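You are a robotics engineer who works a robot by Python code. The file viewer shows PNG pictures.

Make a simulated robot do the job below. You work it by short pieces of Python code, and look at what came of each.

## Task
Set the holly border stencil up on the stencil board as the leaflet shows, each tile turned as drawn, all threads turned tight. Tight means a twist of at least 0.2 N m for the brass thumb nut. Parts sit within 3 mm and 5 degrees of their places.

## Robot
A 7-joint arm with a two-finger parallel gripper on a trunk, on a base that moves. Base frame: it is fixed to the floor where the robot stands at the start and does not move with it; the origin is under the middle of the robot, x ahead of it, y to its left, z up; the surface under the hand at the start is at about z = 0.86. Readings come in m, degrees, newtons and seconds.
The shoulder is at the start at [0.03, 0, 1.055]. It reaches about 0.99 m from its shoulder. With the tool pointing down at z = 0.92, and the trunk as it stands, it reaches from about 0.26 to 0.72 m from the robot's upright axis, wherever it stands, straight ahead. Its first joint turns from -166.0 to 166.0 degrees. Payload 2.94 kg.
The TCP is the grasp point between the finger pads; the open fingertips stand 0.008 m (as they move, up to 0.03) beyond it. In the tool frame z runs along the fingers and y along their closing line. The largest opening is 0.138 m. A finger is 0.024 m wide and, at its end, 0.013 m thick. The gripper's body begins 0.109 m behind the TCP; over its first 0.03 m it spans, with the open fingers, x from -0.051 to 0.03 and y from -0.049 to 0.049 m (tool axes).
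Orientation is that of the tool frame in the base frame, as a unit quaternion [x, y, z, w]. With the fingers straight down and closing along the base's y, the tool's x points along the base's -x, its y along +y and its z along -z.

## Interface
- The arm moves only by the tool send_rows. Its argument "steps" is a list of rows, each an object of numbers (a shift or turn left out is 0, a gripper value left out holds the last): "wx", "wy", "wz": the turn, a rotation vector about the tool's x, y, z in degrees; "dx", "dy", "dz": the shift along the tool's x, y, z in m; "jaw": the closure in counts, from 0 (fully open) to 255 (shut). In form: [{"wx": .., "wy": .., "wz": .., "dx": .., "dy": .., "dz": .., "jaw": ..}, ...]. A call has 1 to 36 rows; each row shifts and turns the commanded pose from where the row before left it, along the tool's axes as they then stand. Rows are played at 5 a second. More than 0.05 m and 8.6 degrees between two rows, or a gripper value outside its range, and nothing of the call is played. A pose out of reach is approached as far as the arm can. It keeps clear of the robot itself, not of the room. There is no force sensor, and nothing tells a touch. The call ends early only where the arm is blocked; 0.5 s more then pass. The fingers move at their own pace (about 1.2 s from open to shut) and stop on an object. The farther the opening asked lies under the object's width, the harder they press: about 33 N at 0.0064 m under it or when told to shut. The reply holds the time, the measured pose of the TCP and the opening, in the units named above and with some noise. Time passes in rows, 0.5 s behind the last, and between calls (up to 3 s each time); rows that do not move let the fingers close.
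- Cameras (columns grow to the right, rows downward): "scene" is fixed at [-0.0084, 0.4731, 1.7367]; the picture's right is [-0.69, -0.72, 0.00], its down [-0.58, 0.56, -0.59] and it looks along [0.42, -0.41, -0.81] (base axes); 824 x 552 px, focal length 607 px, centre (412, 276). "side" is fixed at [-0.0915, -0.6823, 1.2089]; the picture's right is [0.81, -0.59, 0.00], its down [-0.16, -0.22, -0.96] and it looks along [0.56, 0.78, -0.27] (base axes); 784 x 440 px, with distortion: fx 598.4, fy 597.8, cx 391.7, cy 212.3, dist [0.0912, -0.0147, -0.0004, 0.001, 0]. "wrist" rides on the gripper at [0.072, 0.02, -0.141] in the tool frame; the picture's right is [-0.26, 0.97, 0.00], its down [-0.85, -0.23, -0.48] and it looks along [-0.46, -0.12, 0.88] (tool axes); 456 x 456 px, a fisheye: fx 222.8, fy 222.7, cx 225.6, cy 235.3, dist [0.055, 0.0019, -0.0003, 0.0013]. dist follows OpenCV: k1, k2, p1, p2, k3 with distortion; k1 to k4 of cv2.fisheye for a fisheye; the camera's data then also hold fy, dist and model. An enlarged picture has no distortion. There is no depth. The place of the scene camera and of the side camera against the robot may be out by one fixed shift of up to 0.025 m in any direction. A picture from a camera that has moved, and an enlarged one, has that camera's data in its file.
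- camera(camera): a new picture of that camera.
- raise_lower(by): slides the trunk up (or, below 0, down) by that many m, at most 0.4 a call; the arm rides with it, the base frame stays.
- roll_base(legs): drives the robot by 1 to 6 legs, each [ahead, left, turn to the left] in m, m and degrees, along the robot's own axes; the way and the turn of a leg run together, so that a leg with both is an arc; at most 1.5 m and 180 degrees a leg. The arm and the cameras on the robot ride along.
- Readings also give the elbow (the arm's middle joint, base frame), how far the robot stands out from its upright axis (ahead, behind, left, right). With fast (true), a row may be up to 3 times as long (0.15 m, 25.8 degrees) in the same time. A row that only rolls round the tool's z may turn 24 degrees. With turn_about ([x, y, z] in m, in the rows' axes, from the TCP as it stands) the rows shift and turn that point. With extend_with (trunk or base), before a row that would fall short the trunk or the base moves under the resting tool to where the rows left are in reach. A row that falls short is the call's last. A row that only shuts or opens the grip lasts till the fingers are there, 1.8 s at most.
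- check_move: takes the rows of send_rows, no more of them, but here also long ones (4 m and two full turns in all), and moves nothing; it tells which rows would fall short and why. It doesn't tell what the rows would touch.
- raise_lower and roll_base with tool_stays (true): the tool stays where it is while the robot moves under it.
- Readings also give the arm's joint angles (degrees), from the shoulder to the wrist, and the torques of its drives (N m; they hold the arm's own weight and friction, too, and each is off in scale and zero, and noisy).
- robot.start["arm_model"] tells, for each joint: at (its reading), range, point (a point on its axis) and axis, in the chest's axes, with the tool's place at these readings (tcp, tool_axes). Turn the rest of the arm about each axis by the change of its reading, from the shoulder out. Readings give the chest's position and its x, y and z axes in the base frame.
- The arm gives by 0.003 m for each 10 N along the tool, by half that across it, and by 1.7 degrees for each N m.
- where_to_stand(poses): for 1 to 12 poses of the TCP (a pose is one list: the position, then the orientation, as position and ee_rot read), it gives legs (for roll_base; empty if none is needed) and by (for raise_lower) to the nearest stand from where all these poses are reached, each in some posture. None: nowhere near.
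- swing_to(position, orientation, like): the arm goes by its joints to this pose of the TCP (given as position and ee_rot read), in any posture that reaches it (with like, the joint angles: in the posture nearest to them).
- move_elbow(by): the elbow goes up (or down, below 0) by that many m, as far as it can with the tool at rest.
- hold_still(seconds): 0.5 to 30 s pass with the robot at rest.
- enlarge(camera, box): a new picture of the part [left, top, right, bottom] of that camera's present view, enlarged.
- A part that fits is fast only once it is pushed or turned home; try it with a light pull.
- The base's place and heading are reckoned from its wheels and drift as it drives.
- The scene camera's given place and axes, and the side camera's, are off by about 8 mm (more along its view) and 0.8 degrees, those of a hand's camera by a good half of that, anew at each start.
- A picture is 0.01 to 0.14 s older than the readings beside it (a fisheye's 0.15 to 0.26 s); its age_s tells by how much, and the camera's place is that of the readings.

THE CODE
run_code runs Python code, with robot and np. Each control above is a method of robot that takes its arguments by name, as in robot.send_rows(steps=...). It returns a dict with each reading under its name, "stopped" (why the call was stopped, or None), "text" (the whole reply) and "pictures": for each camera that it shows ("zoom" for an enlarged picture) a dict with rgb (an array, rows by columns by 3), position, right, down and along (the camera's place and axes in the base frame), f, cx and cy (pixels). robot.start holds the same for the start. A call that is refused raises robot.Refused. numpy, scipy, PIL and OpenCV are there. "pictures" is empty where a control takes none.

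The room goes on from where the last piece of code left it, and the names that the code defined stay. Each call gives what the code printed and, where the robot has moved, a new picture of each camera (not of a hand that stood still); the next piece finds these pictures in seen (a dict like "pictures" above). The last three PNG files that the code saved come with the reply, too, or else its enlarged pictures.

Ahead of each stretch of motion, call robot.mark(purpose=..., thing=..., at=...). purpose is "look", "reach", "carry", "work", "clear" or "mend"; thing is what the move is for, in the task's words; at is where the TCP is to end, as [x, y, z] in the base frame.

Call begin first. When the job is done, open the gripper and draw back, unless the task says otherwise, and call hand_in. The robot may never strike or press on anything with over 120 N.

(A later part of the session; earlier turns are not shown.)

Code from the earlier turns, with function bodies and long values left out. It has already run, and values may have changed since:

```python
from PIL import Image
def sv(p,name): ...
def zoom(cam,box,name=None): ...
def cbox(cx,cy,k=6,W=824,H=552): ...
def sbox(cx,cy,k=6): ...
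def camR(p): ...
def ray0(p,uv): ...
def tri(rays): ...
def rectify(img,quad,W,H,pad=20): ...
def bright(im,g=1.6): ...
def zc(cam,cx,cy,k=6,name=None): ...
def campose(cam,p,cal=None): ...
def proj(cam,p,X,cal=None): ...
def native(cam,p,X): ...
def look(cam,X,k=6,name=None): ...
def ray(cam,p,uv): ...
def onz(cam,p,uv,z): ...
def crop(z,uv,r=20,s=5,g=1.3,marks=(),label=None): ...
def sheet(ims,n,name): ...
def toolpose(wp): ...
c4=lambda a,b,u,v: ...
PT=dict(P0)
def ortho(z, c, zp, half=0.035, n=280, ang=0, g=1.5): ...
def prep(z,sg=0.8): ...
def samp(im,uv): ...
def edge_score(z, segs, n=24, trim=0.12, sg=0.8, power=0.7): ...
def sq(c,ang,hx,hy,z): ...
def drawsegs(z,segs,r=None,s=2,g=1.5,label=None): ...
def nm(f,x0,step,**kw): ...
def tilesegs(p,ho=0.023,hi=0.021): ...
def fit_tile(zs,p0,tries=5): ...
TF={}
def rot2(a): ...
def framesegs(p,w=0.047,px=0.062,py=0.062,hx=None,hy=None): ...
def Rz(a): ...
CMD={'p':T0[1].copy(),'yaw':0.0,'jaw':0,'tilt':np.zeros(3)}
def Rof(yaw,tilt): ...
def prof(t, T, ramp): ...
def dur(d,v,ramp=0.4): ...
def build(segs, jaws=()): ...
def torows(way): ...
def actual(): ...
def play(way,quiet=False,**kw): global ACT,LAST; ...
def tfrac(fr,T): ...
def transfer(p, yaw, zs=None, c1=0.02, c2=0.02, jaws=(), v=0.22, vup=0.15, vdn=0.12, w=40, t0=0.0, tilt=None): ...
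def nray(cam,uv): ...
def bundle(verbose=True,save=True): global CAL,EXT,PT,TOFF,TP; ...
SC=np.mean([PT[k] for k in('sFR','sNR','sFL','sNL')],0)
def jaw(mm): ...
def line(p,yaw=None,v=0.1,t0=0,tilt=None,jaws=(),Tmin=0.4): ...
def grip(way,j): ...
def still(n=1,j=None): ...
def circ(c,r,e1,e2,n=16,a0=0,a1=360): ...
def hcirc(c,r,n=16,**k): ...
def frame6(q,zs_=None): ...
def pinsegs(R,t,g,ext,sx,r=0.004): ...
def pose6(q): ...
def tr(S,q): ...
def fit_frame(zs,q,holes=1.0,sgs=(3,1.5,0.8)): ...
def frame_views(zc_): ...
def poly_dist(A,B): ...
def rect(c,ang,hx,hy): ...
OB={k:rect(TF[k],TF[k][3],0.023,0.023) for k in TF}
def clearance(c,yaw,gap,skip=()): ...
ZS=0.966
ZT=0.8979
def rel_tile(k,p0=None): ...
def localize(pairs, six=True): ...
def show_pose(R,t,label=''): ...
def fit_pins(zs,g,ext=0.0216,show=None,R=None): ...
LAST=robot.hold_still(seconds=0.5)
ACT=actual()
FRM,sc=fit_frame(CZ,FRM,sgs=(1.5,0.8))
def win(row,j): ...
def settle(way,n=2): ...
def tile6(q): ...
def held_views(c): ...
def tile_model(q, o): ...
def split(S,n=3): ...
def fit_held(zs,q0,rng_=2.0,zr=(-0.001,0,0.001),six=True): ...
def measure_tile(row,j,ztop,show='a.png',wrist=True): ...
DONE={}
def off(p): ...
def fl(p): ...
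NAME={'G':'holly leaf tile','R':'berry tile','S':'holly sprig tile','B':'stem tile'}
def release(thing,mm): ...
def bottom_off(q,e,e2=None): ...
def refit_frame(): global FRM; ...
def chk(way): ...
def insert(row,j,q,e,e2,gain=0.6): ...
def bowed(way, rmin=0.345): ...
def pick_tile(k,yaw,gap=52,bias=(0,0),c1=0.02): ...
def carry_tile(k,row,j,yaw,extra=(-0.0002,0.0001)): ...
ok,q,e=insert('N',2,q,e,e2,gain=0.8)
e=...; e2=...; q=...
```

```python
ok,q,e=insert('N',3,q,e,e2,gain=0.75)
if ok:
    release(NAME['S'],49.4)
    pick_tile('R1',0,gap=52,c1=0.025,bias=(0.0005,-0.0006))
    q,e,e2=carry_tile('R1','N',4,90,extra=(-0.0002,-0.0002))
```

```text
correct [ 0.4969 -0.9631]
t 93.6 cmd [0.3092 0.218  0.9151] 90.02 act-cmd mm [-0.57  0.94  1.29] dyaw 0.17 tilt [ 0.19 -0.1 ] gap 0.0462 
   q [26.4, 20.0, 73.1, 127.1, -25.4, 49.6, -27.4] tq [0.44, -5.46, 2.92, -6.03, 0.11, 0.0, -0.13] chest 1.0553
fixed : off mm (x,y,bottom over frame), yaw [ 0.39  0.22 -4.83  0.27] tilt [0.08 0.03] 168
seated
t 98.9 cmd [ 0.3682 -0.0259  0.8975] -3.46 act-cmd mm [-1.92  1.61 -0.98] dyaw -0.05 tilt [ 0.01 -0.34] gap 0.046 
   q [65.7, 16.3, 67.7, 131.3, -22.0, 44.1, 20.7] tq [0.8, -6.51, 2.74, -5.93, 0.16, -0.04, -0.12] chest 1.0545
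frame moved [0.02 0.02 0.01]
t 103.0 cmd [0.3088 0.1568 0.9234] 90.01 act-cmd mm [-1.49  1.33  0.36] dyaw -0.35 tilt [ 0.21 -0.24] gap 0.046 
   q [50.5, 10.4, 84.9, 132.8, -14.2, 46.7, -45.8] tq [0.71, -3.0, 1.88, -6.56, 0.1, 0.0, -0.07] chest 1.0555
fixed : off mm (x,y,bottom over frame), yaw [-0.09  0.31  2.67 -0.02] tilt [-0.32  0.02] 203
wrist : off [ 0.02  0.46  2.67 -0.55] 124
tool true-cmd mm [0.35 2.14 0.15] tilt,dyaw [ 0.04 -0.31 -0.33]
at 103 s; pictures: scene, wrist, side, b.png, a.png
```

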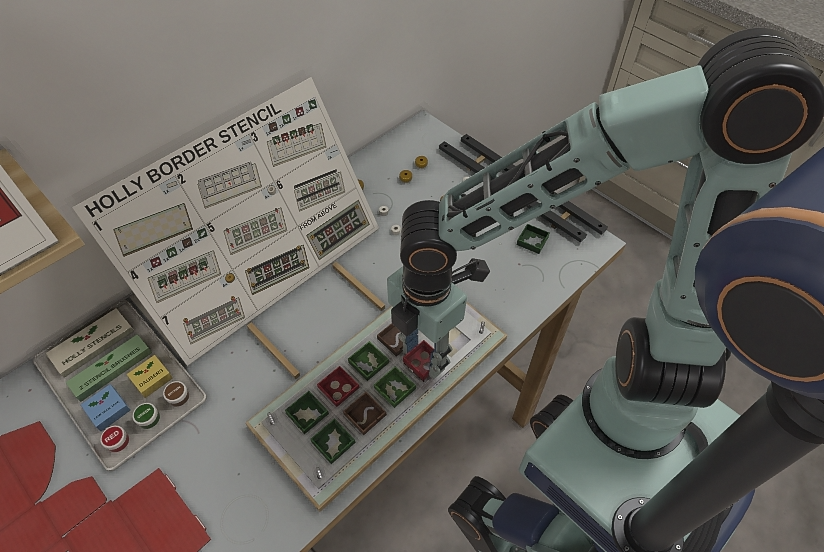

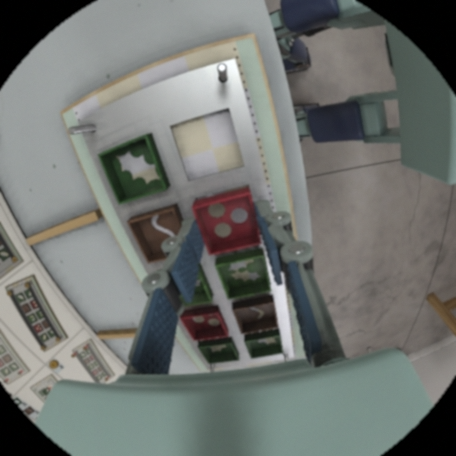

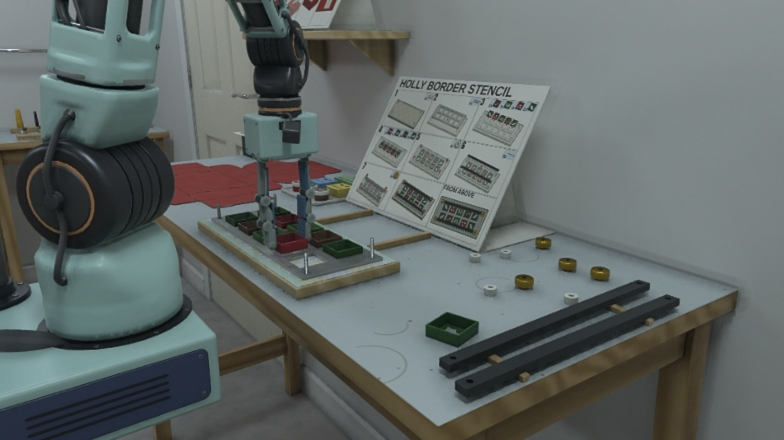

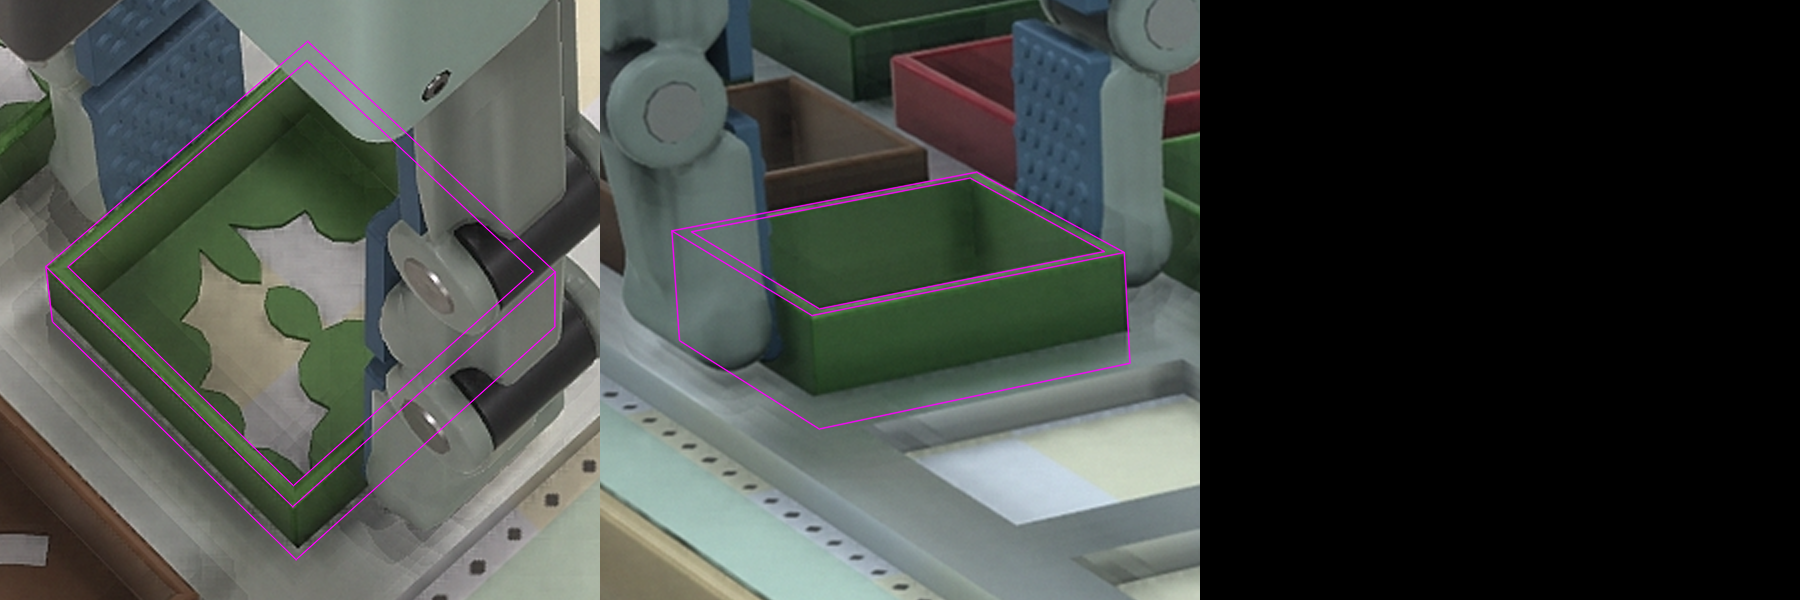

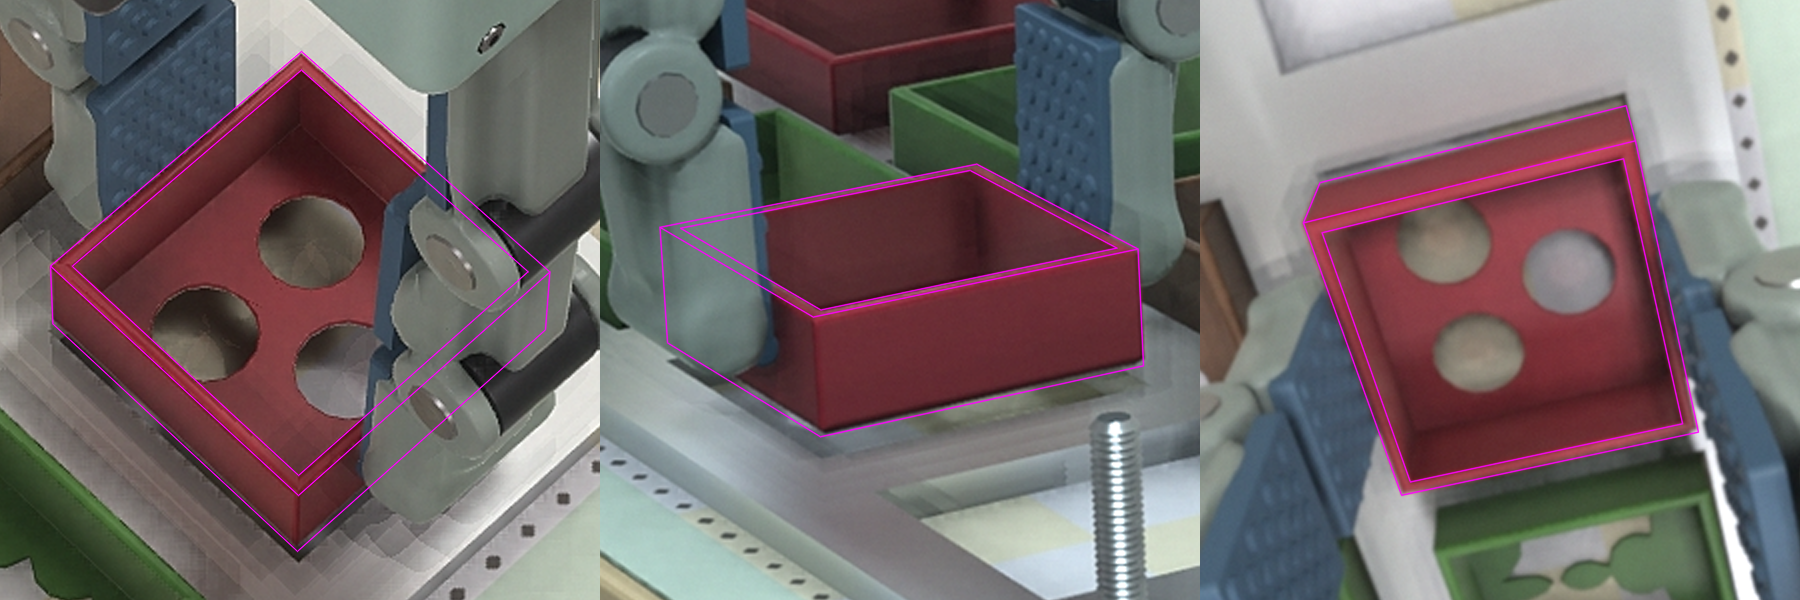

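```python
ok,q,e=insert('N',4,q,e,e2,gain=0.6)
if ok:
    release(NAME['R'],49.4)
    pick_tile('G3',90,gap=54,c1=0.025)
    q,e,e2=carry_tile('G3','N',5,90,extra=(-0.0002,0))
```

```text
correct [ 0.0376 -0.1762]
t 104.5 cmd [0.3089 0.1566 0.9156] 90.02 act-cmd mm [-0.    1.88  1.55] dyaw -0.36 tilt [ 0.2  -0.34] gap 0.046 
   q [46.8, 11.6, 81.5, 133.3, -16.0, 45.6, -44.0] tq [0.68, -3.36, 2.09, -6.43, 0.12, -0.01, -0.09] chest 1.0555
fixed : off mm (x,y,bottom over frame), yaw [-0.03  0.19 -4.7  -0.21] tilt [-0.25 -0.15] 199
seated
t 109.0 cmd [ 0.3566 -0.1794  0.8975] 106.78 act-cmd mm [-1.08  1.16 -0.12] dyaw -0.3 tilt [-0.09 -0.07] gap 0.0456 
   q [95.0, 43.8, 85.3, 125.4, -51.3, 62.2, -88.0] tq [0.55, -9.35, 6.55, -4.86, 0.06, -0.03, -0.07] chest 1.0546
frame moved [-0.    0.08 -0.01]
t 112.1 cmd [0.3086 0.0951 0.9234] 89.99 act-cmd mm [-0.41  2.52  0.42] dyaw -0.24 tilt [ 0.19 -0.23] gap 0.0456 
   q [77.7, 14.0, 103.2, 136.9, -18.5, 47.6, -51.2] tq [-0.08, -1.19, 1.91, -6.62, 0.1, 0.02, -0.07] chest 1.055
fixed : off mm (x,y,bottom over frame), yaw [-0.42 -0.54  2.97  0.12] tilt [-0.15  0.11] 174
wrist : off [-0.29  1.3   2.97 -0.04] 122
tool true-cmd mm [ 0.04  4.99 -0.93] tilt,dyaw [ 0.16 -1.09 -0.29]
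at 112 s; pictures: scene, wrist, side, b.png, a.png
```

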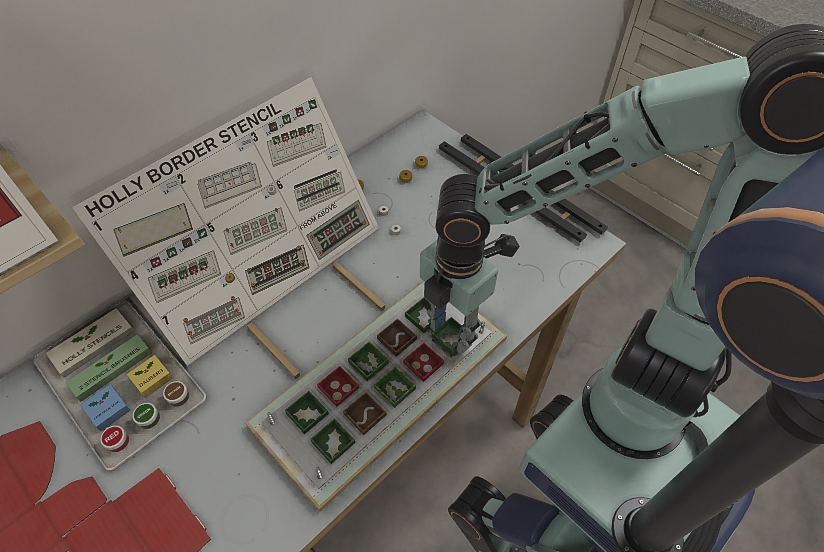

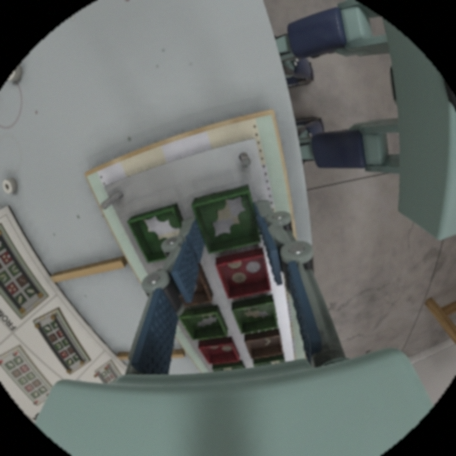

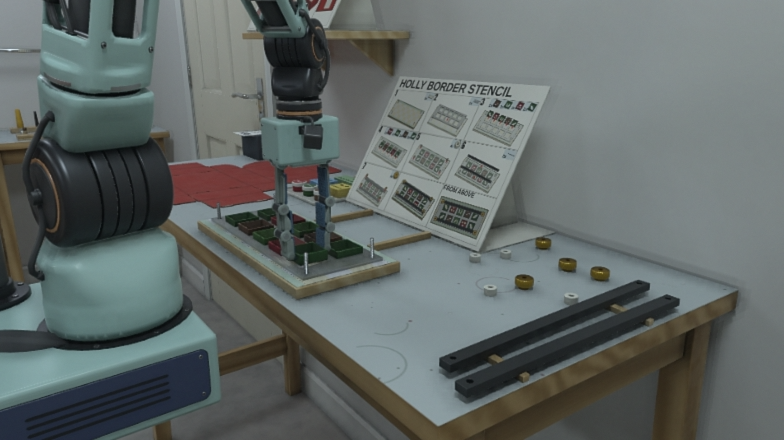

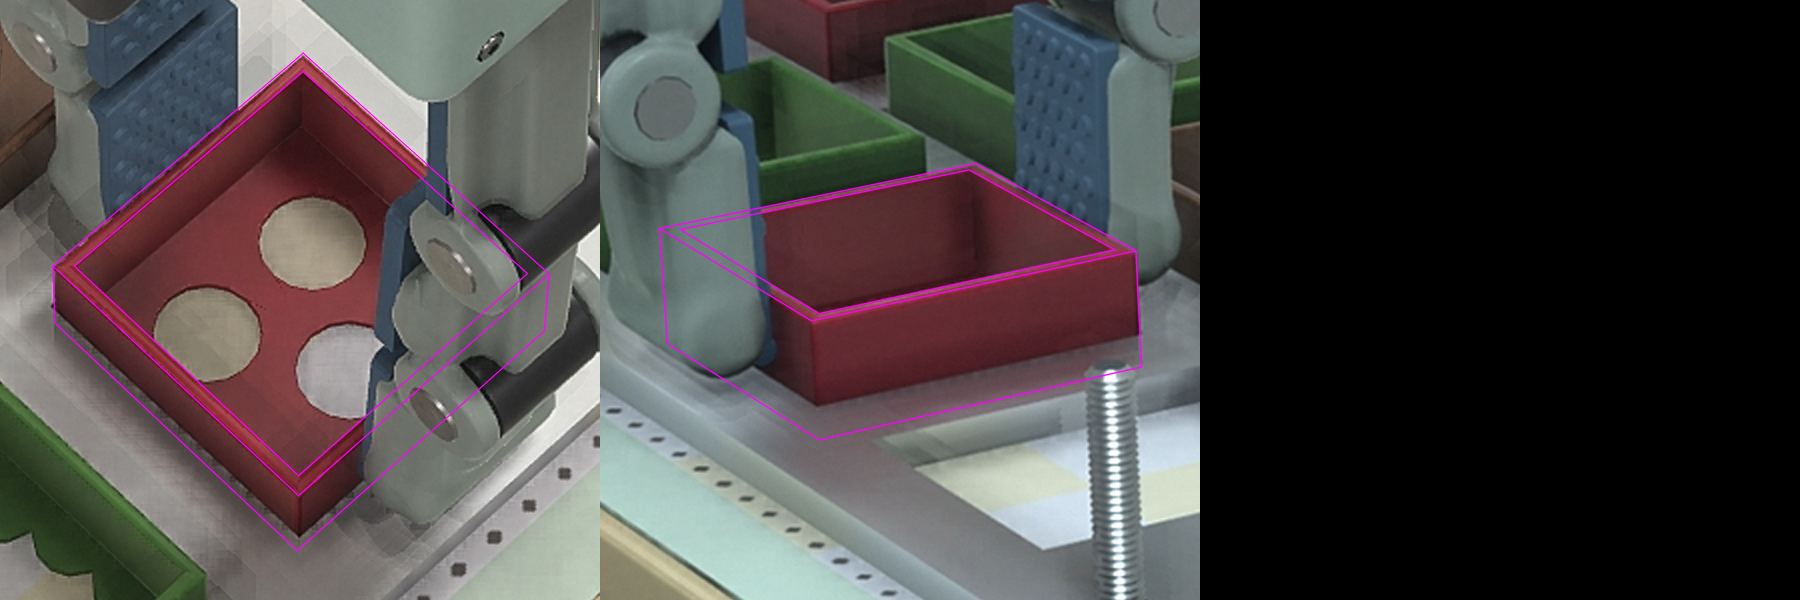

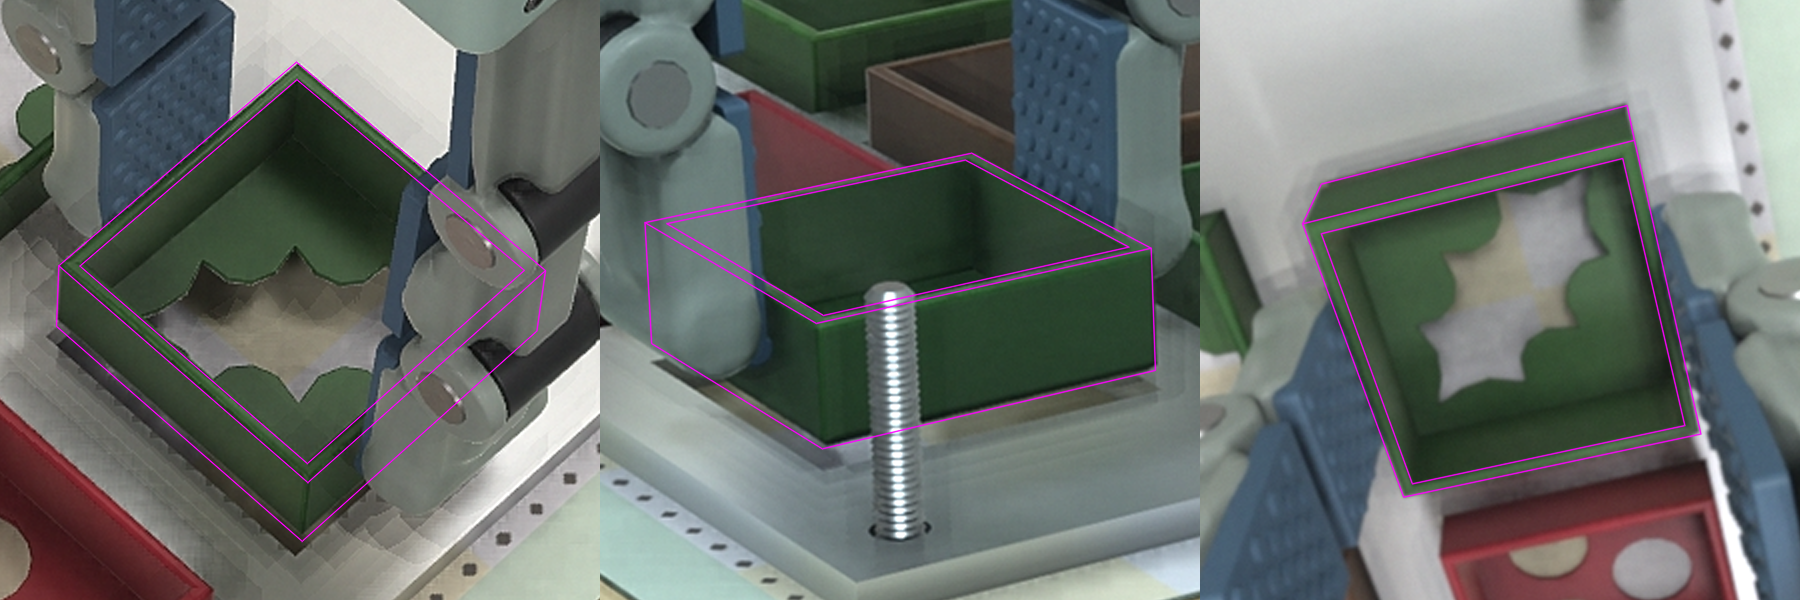

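```python
ok,q,e=insert('N',5,q,e,None,gain=0.6)
def cyl_model(c,r,h,o,ri=None,n=16):
    # top circle, hole, two silhouette lines and the near half of the bottom circle
    c=np.array(c,float); a=np.degrees(np.arctan2(*(o-c)[[1,0]])); S=[hcirc(c,r,n)]
    if ri: S.append(hcirc(c,ri,n//2))
    S.append(hcirc(c-[0,0,h],r,n//2,a0=a-80,a1=a+80))
    for s_ in(-90,90):
        p=c+r*np.array([np.cos(np.radians(a+s_)),np.sin(np.radians(a+s_)),0]); S.append(np.array([[p,p-[0,0,h/2]],[p-[0,0,h/2],p-[0,0,h]]]))
    return np.concatenate(S)
ims=[]
for k,r0,h0,ri in[('sp3',0.008,0.011,0.0036),('sp4',0.008,0.011,0.0036),('nut1',0.012,0.011,0.003),('nut3',0.012,0.011,0.003)]:
    zs=[look(c,PT[k],6) for c in('scene','side')]
    f=lambda q:sum(edge_score(z,cyl_model(q[:3],q[3],q[4],campose(z['cam'],z)[1],q[5]),n=3,trim=0.2,sg=1.0) for z in zs)
    p,sc=nm(f,np.r_[PT[k],r0,h0,ri],[0.0003]*6); print(k,p)
    ims+=[drawsegs(z,cyl_model(p[:3],p[3],p[4],campose(z['cam'],z)[1],p[5]),r=70,s=3) for z in zs]
sheet(ims,4,'a.png')
```

```text
correct [0.2664 0.3382]
t 113.6 cmd [0.3088 0.0954 0.9153] 89.93 act-cmd mm [-0.3   2.55  1.1 ] dyaw -0.19 tilt [ 0.1  -0.29] gap 0.0456 
   q [74.1, 12.7, 99.1, 137.4, -17.6, 45.7, -52.2] tq [0.53, -0.91, 1.29, -4.87, -0.05, 0.19, -0.03] chest 1.055
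fixed : off mm (x,y,bottom over frame), yaw [ 0.22  0.25 -4.82  0.22] tilt [0.2  0.21] 185
seated
sp3 [ 0.4804 -0.1182  0.8712  0.0091  0.0108  0.0034]
sp4 [ 0.5474 -0.2007  0.871   0.009   0.0107  0.0034]
nut1 [ 0.535  -0.1298  0.8765  0.0125  0.011   0.0035]
nut3 [ 0.6484 -0.1715  0.8763  0.0125  0.0109  0.0035]
at 114 s; pictures: scene, wrist, side, b.png, a.png
```

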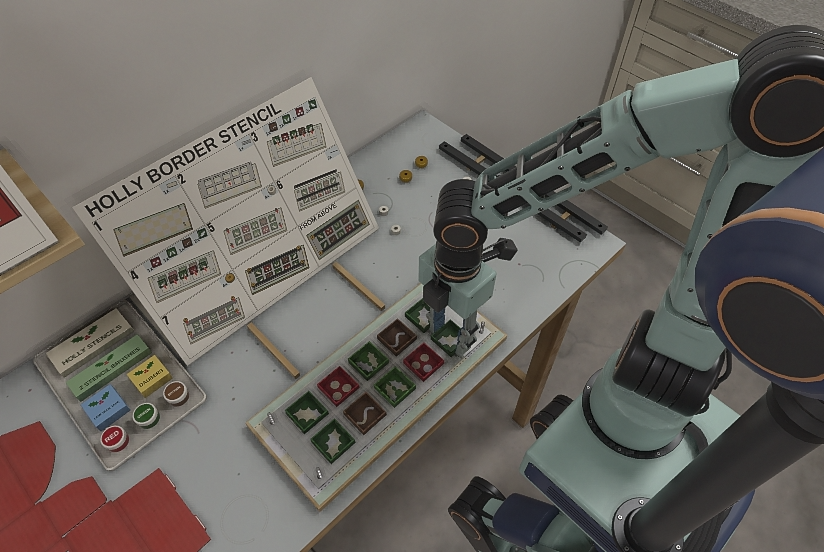

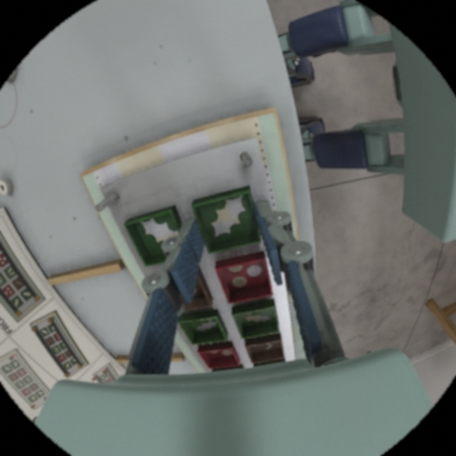

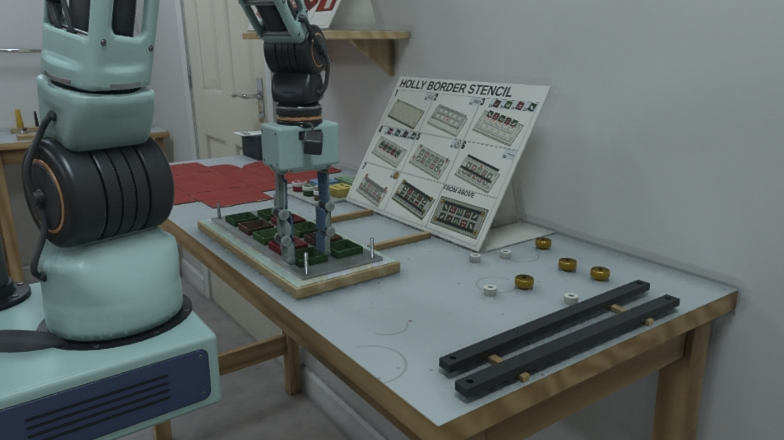

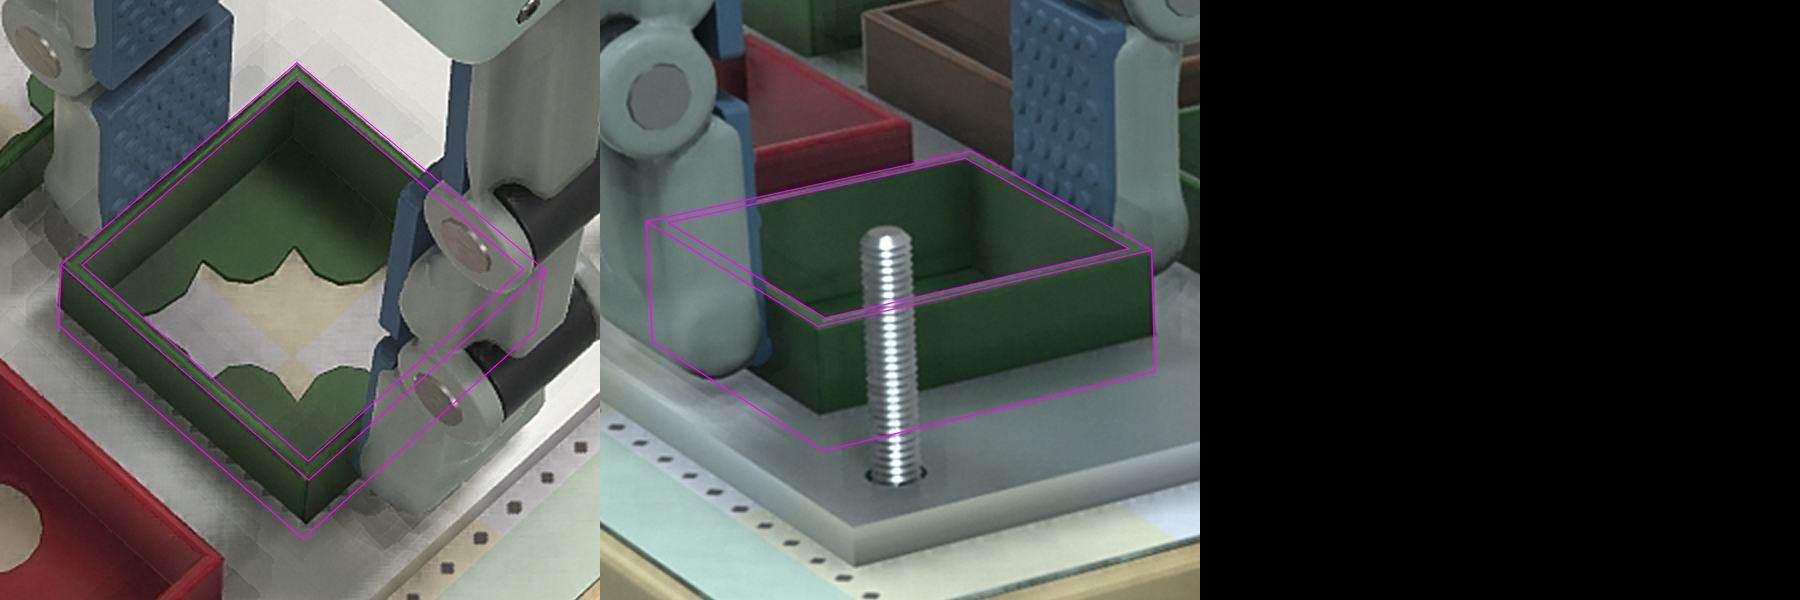

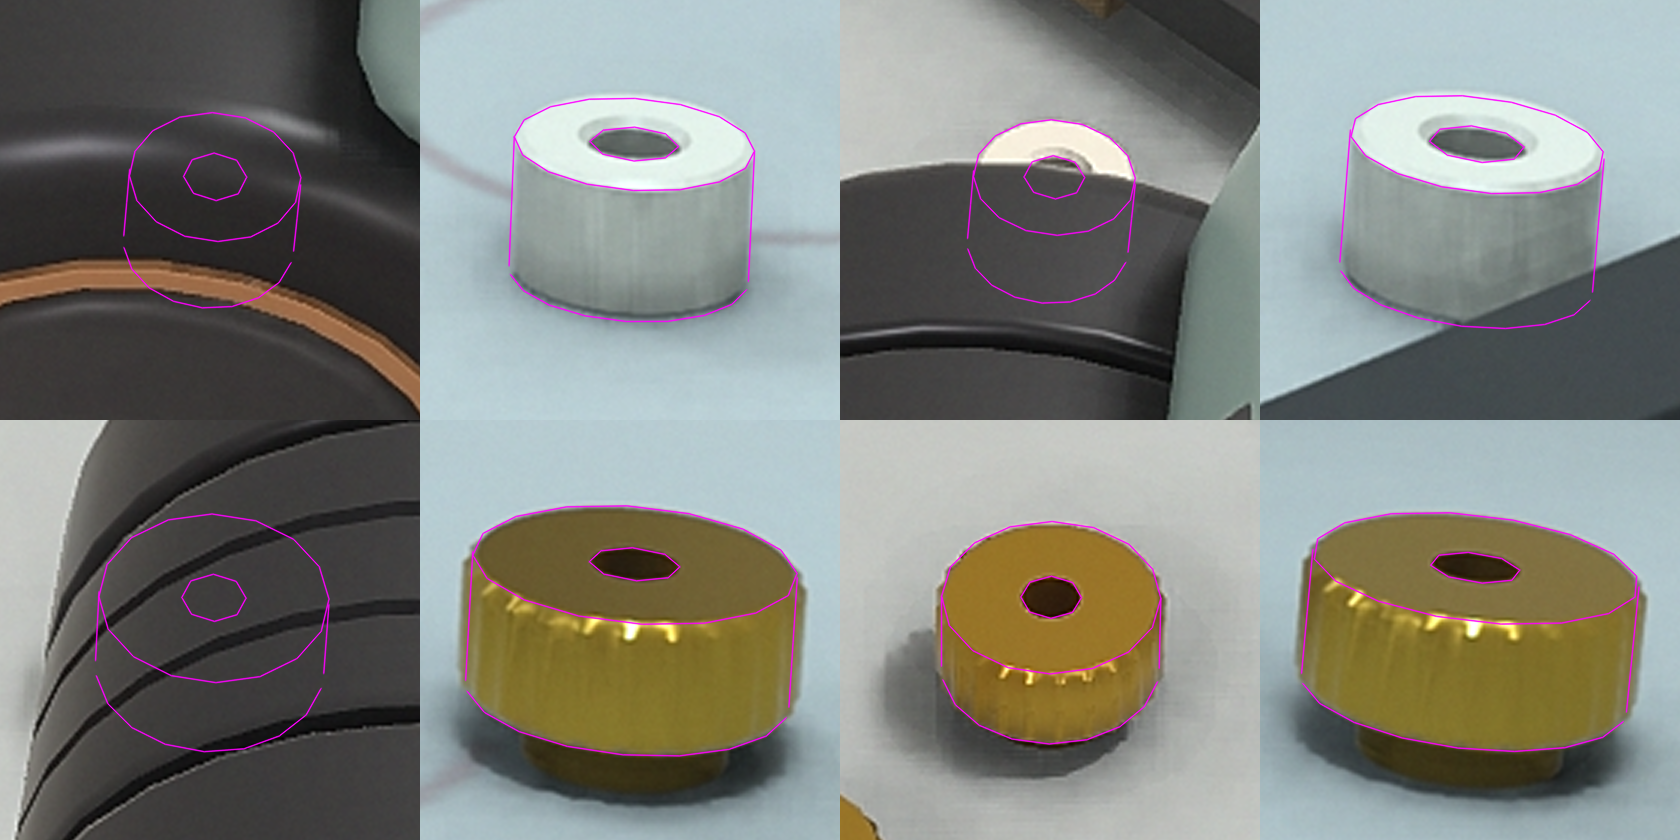

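```python
def stud_model(c,o,z0=0.887,top=True):
    c=np.array(c,float); a=np.degrees(np.arctan2(*(o-c)[[1,0]])); S=[hcirc(c,0.002,8)] if top else []
    for s_ in(-90,90):
        p=c+0.00285*np.array([np.cos(np.radians(a+s_)),np.sin(np.radians(a+s_)),0]); S.append(split(np.array([[p-[0,0,0.0015],[p[0],p[1],z0]]]),4))
    return np.concatenate(S)
def fit_stud(k,z0=0.887):
    zs=[look(c,PT[k],6) for c in('scene','side')]
    f=lambda q:sum(edge_score(z,stud_model(q,campose(z['cam'],z)[1],z0),n=6,trim=0.1,sg=1.0) for z in zs)
    p,sc=nm(f,PT[k],[0.0002]*3); return p,[drawsegs(z,stud_model(p,campose(z['cam'],z)[1],z0),r=70,s=3) for z in zs]
def pick(p,yaw,gap,close,thing,width,c1=0.025,c2=0.028,tilt=None,zs=0.96):
    p=np.array(p,float)
    way=bowed(transfer(p-off(p),yaw,zs=zs,c1=c1,c2=c2,vdn=0.1,v=0.21,jaws=[(-0.201,jaw(gap))],tilt=tilt)); chk(way)
    robot.mark(purpose='reach',thing=thing,at=fl(p))
    r=play(grip(settle(way,1),jaw(close)))
    assert abs(LAST['finger_gap']-width)<0.0025,LAST['finger_gap']
    return r
ZSP=0.8921
release(NAME['G'],49.4)
pick(np.r_[PT['sp1'][:2],ZSP],90,27,13,'spacer',0.018)
refit_frame(); ims=[]; SP={}
for k in('sFL','sNL','sFR','sNR'):
    p,im=fit_stud(k); SP[k]=p; ims+=im; print(k,p,(p-PT[k])*1000)
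sheet(ims,4,'a.png')
c=np.array([SC[0],SC[1],0.8955]); zt=look('scene',c,2.6)
im=ortho(zt,c,0.8802,half=0.2,n=1000)[300:700]; Image.fromarray(im).save('b.png')
```

```text
t 117.7 cmd [ 0.5531 -0.0119  0.8917] 90.0 act-cmd mm [-0.98  1.41 -0.59] dyaw -0.19 tilt [ 0.09 -0.27] gap 0.0177 
   q [39.4, 45.0, 56.5, 94.6, -41.3, 63.2, -60.9] tq [0.32, -15.39, 6.0, -5.98, 0.03, -0.04, -0.08] chest 1.0548
frame moved [ 0.16 -0.02  0.08]
sFL [0.3952 0.3887 0.9151] [ 0.0127 -0.0115 -0.1968]
sNL [0.2833 0.389  0.915 ] [-0.2132  0.3946 -0.2538]
sFR [0.3954 0.0494 0.915 ] [-0.0494 -0.0268 -0.2263]
sNR [0.2836 0.0492 0.9151] [-0.0803 -0.0718 -0.1029]
at 118 s; pictures: scene, wrist, side, a.png, b.png
```

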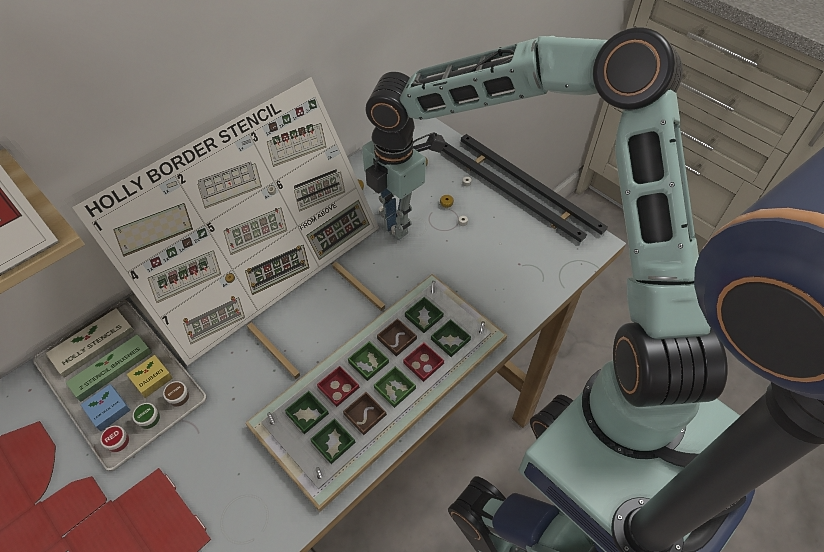

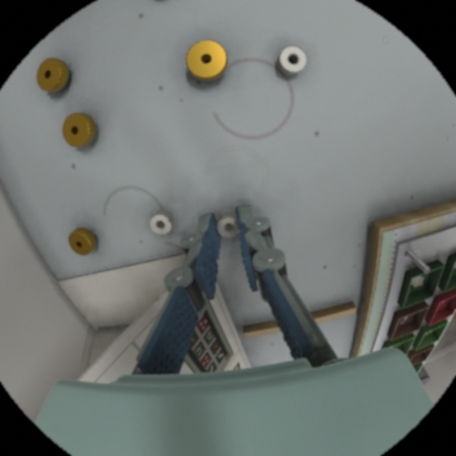

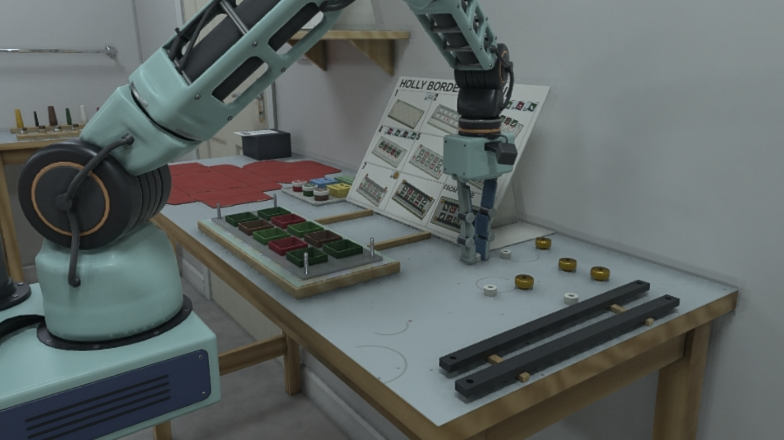

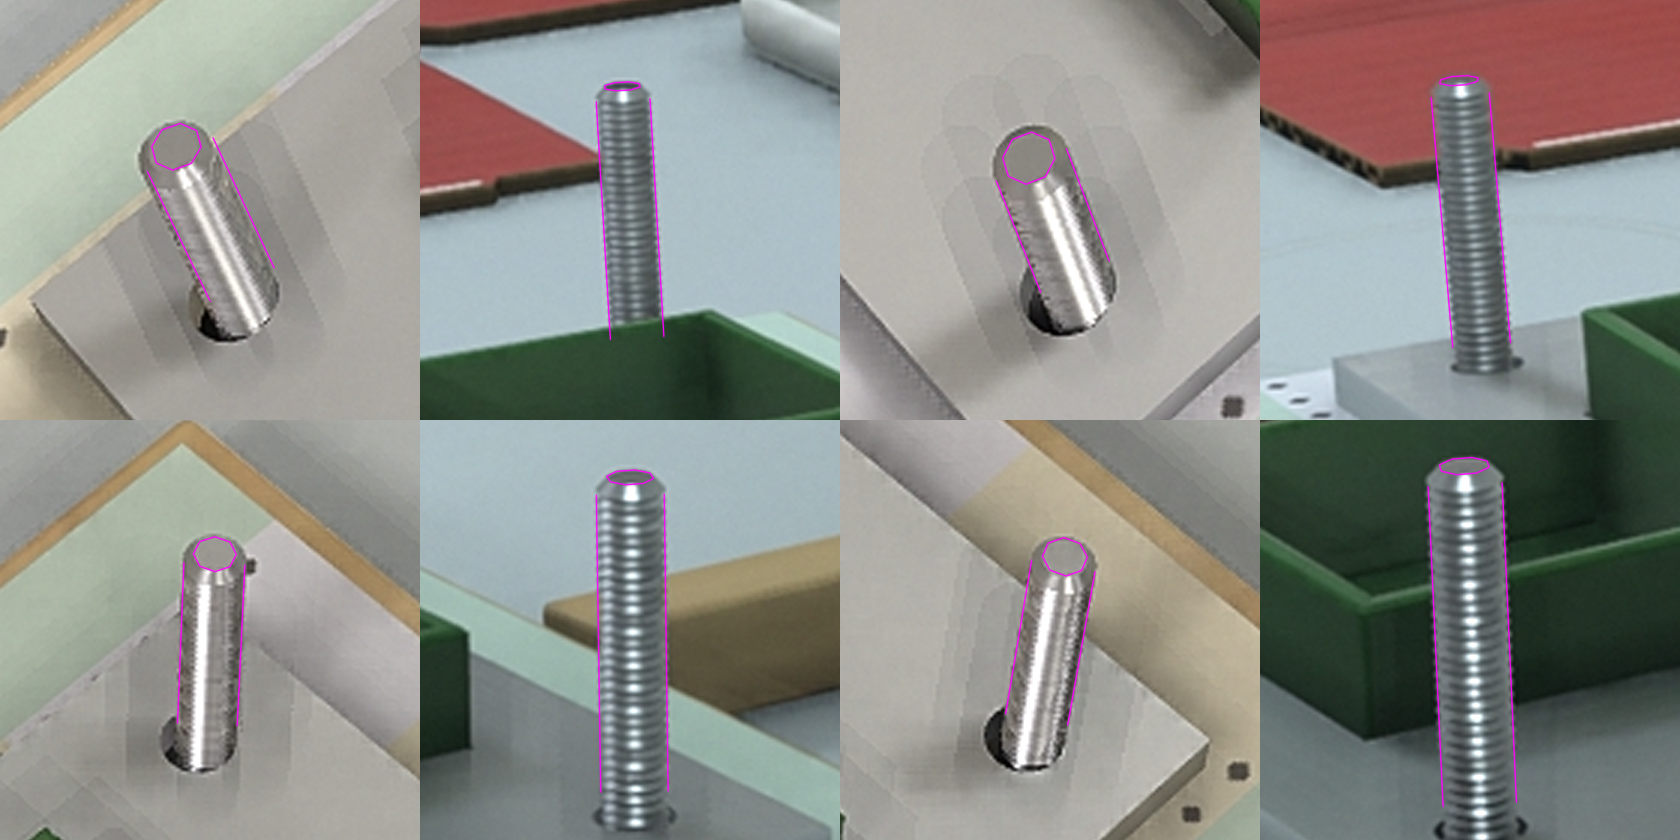

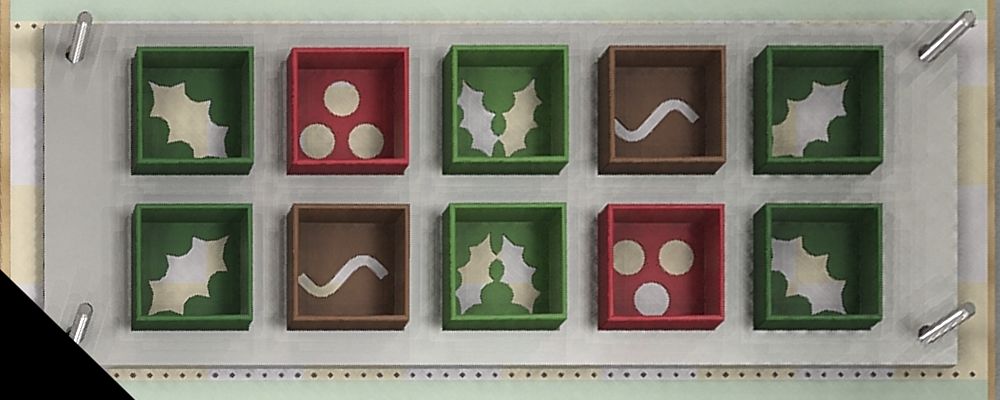

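```python
ST_={k:(SP[k]+PT[k])/2 for k in SP}; ST_['sFL']=np.array([0.3951,0.3889,0.9151])
for k in ST_: ST_[k][2]=0.9151
def fit_cyl(zs,c0,model,rng_=2.0,zr=(-1,0,1)):
    M=[model(np.array(c0),campose(z['cam'],z)[1])-c0 for z in zs]
    f=lambda q,sg:sum(edge_score(z,m+q,n=3,trim=0.2,sg=sg,power=0.6) for z,m in zip(zs,M))
    g=np.arange(-rng_,rng_+0.01,0.5)*1e-3
    G=[np.array(c0)+[a,b,c*1e-3] for a in g for b in g for c in zr]; sc=np.array([f(q,1.3) for q in G])
    return max((nm(lambda q:f(q,0.8),G[i],[0.00025]*3,maxfev=120) for i in np.argsort(-sc)[:3]),key=lambda t:t[1])
spmodel=lambda c,o:cyl_model(c,0.009,0.011,o,0.0038)
def measure_cyl(k,ztop,model,h,show='a.png',rng_=2.0):
    s=ST_[k]; c0=np.r_[s[:2],ztop]; zs=[look('scene',c0,6),look('side',c0,6),look('wrist',c0,5)]
    c,sc=fit_cyl(zs[:2],c0,model,rng_,zr=(-1.5,-0.75,0,0.75,1.5)); e=(c-s-[0,0,h])*1000
    print('off mm (x,y, bottom over stud tip)',np.round(e,2),round(sc))
    ims=[drawsegs(z,np.concatenate([model(c,campose(z['cam'],z)[1]),hcirc(s,0.002,8)]),r=90,s=3,g=1.4) for z in zs[:2]]+[crop(zs[2],proj('wrist',zs[2],c),135,2)]
    sheet(ims,3,show); return c,e
def carry_spacer(k):
    s=ST_[k]; p=np.r_[s[:2],0.9491]
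    robot.mark(purpose='carry',thing='spacer',at=fl([s[0],s[1],0.9163]))
    way=bowed(transfer(p-off(p),90,zs=0.964,c1=0.025,c2=0.008,vdn=0.05,v=0.21)); chk(way)
    play(settle(way)); return measure_cyl(k,0.9283,spmodel,0.011)
c,e=carry_spacer('sFL')
```

```text
t 121.4 cmd [0.3961 0.3876 0.9487] 90.0 act-cmd mm [-0.81  1.63  0.11] dyaw -0.25 tilt [ 0.02 -0.26] gap 0.0177 
   q [-9.7, 41.6, 57.4, 88.1, -36.6, 70.4, -16.8] tq [0.46, -15.62, 5.85, -6.51, 0.05, 0.03, -0.1] chest 1.0548
off mm (x,y, bottom over stud tip) [0.23 1.35 4.  ] 274
at 121 s; pictures: scene, wrist, side, a.png
```

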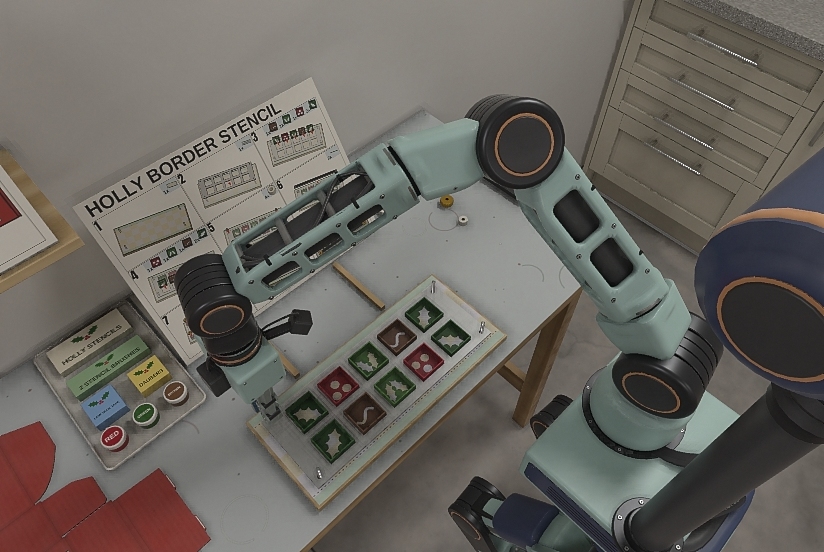

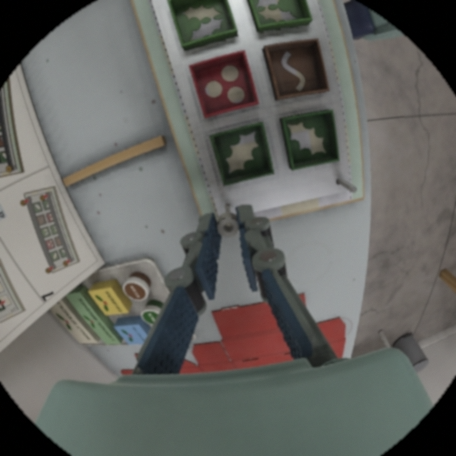

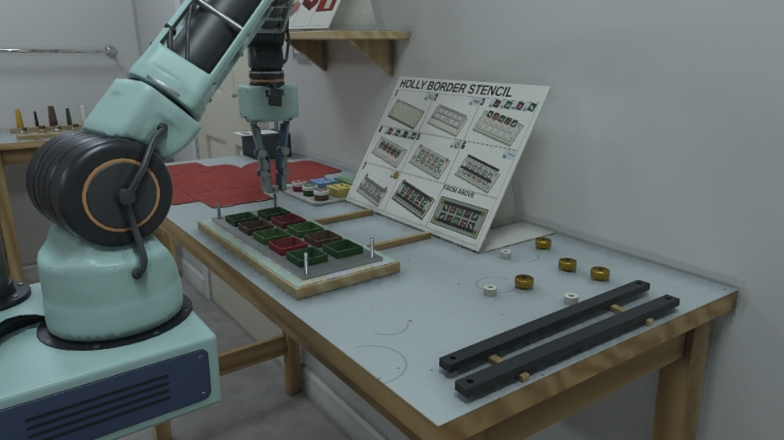

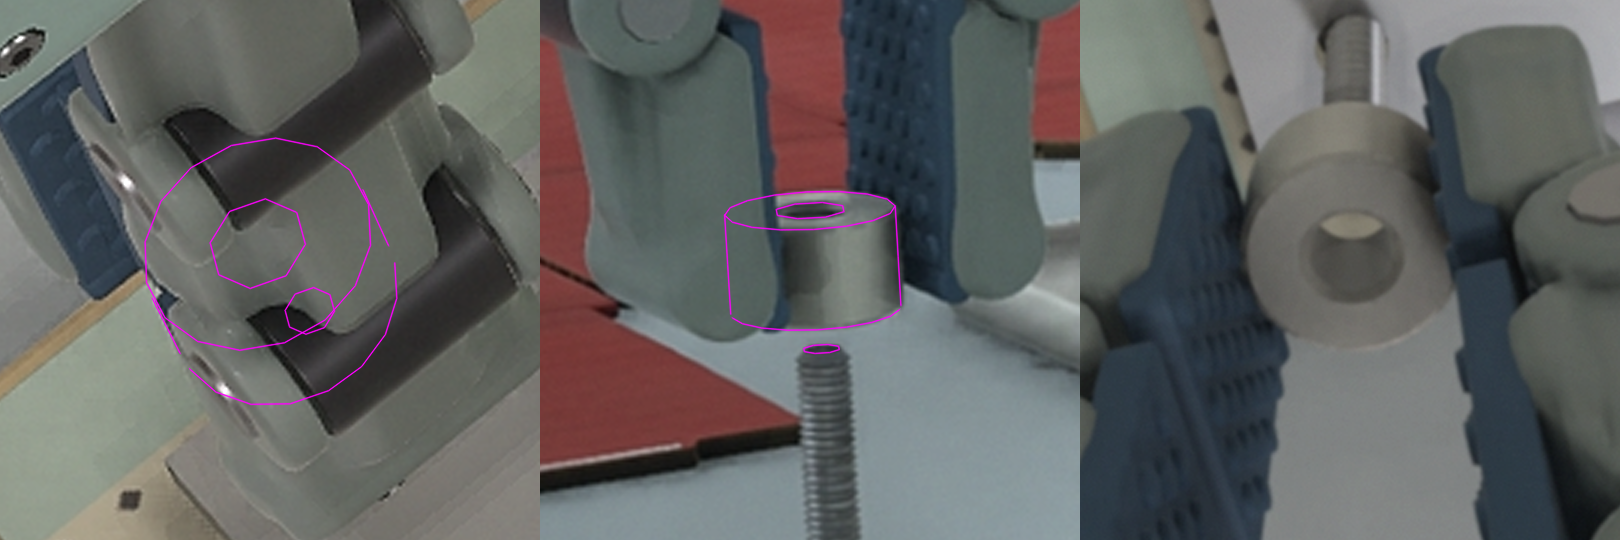

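```python
def refit_tiles(keys=None):
    for (rr,jj) in (keys or list(DONE)):
        w=win(rr,jj); c=np.r_[w[:2],0.8955]; zs=[look('scene',c,6),look('side',c,6)]
        S=split(tilesegs([0,0,0,0]),2)
        f=lambda q,sg:sum(edge_score(z,tr(S,np.r_[q,0,0]),sg=sg,n=7,trim=0.1,power=0.6) for z in zs)
        q,sc=nm(lambda q:f(q,1.0),np.r_[c,FRM[3]],[0.0003,0.0003,0.0002,0.3],maxfev=200)
        DONE[rr,jj]=np.r_[q,0,0]; print(rr,jj,np.round((q[:3]-c)*1000,2),round(q[3],2),round(sc),end=' | ')
    print()
refit_tiles()
def loc_board(keys,extra=()):
    pairs=[]
    for key in keys:
        d=DONE[key].copy(); d[2]=0.8956; pairs.append((look('wrist',d[:3],3.2),split(tr(tilesegs([0,0,0,0]),d),2)))
    return localize(pairs+list(extra))
def fixed_view(z,R,t):
    # the same hand picture with its camera placed by the true tool pose
    z2=dict(z); D=R@ACT[3].T; z2['position']=D@(np.array(z['position'])-ACT[0])+t
    for a in('right','down','along'): z2[a]=D@np.array(z[a])
    return z2
NEAR={'sFL':[('F',1),('N',1),('F',2)],'sNL':[('F',1),('N',1),('N',2)],'sFR':[('F',5),('N',5),('F',4)],'sNR':[('F',5),('N',5),('N',4)]}
def measure_cyl(k,ztop,model,h,show='a.png',rng_=2.0,use=('side','wrist')):
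    s=ST_[k]; c0=np.r_[s[:2],ztop]; zs={c:look(c,c0,5 if c=='wrist' else 6) for c in('scene','side','wrist')}
    if 'wrist' in use:
        R,t,qq,sc=loc_board(NEAR[k]); show_pose(R,t,'tool'); zs['wrist']=fixed_view(zs['wrist'],R,t)
    c,sc=fit_cyl([zs[u] for u in use],c0,model,rng_,zr=(-1.5,-0.75,0,0.75,1.5)); e=(c-s-[0,0,h])*1000
    print('off mm (x,y, bottom over stud tip)',np.round(e,2),round(sc))
    ims=[drawsegs(z,np.concatenate([model(c,campose(z['cam'],z)[1]),stud_model(s,campose(z['cam'],z)[1],0.895)]),r=90,s=3,g=1.4) for z in zs.values()]
    sheet(ims,3,show); return c,e
c,e=measure_cyl('sFL',0.930,spmodel,0.011)
```

```text
F 1 [-0.29 -0.56  0.07] 0.08 182 | F 2 [-0.77  0.34 -0.05] 0.11 184 | F 3 [ 0.12 -0.58 -0.02] 0.3 203 | F 4 [-0.11 -0.48 -0.09] 0.29 204 | F 5 [-0.15 -0.36 -0.07] -0.04 210 | N 1 [-0.06 -0.03 -0.01] 0.05 188 | N 2 [-0.17  0.13 -0.05] -0.21 169 | N 3 [ 0.1   0.29 -0.01] 0.48 193 | N 4 [-0.43  0.28 -0.04] 0.06 210 | N 5 [-0.18  0.05  0.04] 0.16 194 | 
tool true-cmd mm [-0.36  3.22  0.43] tilt,dyaw [-0.78 -0.15 -0.32]
off mm (x,y, bottom over stud tip) [-0.2   1.48  4.12] 304
at 121 s; pictures: a.png
```

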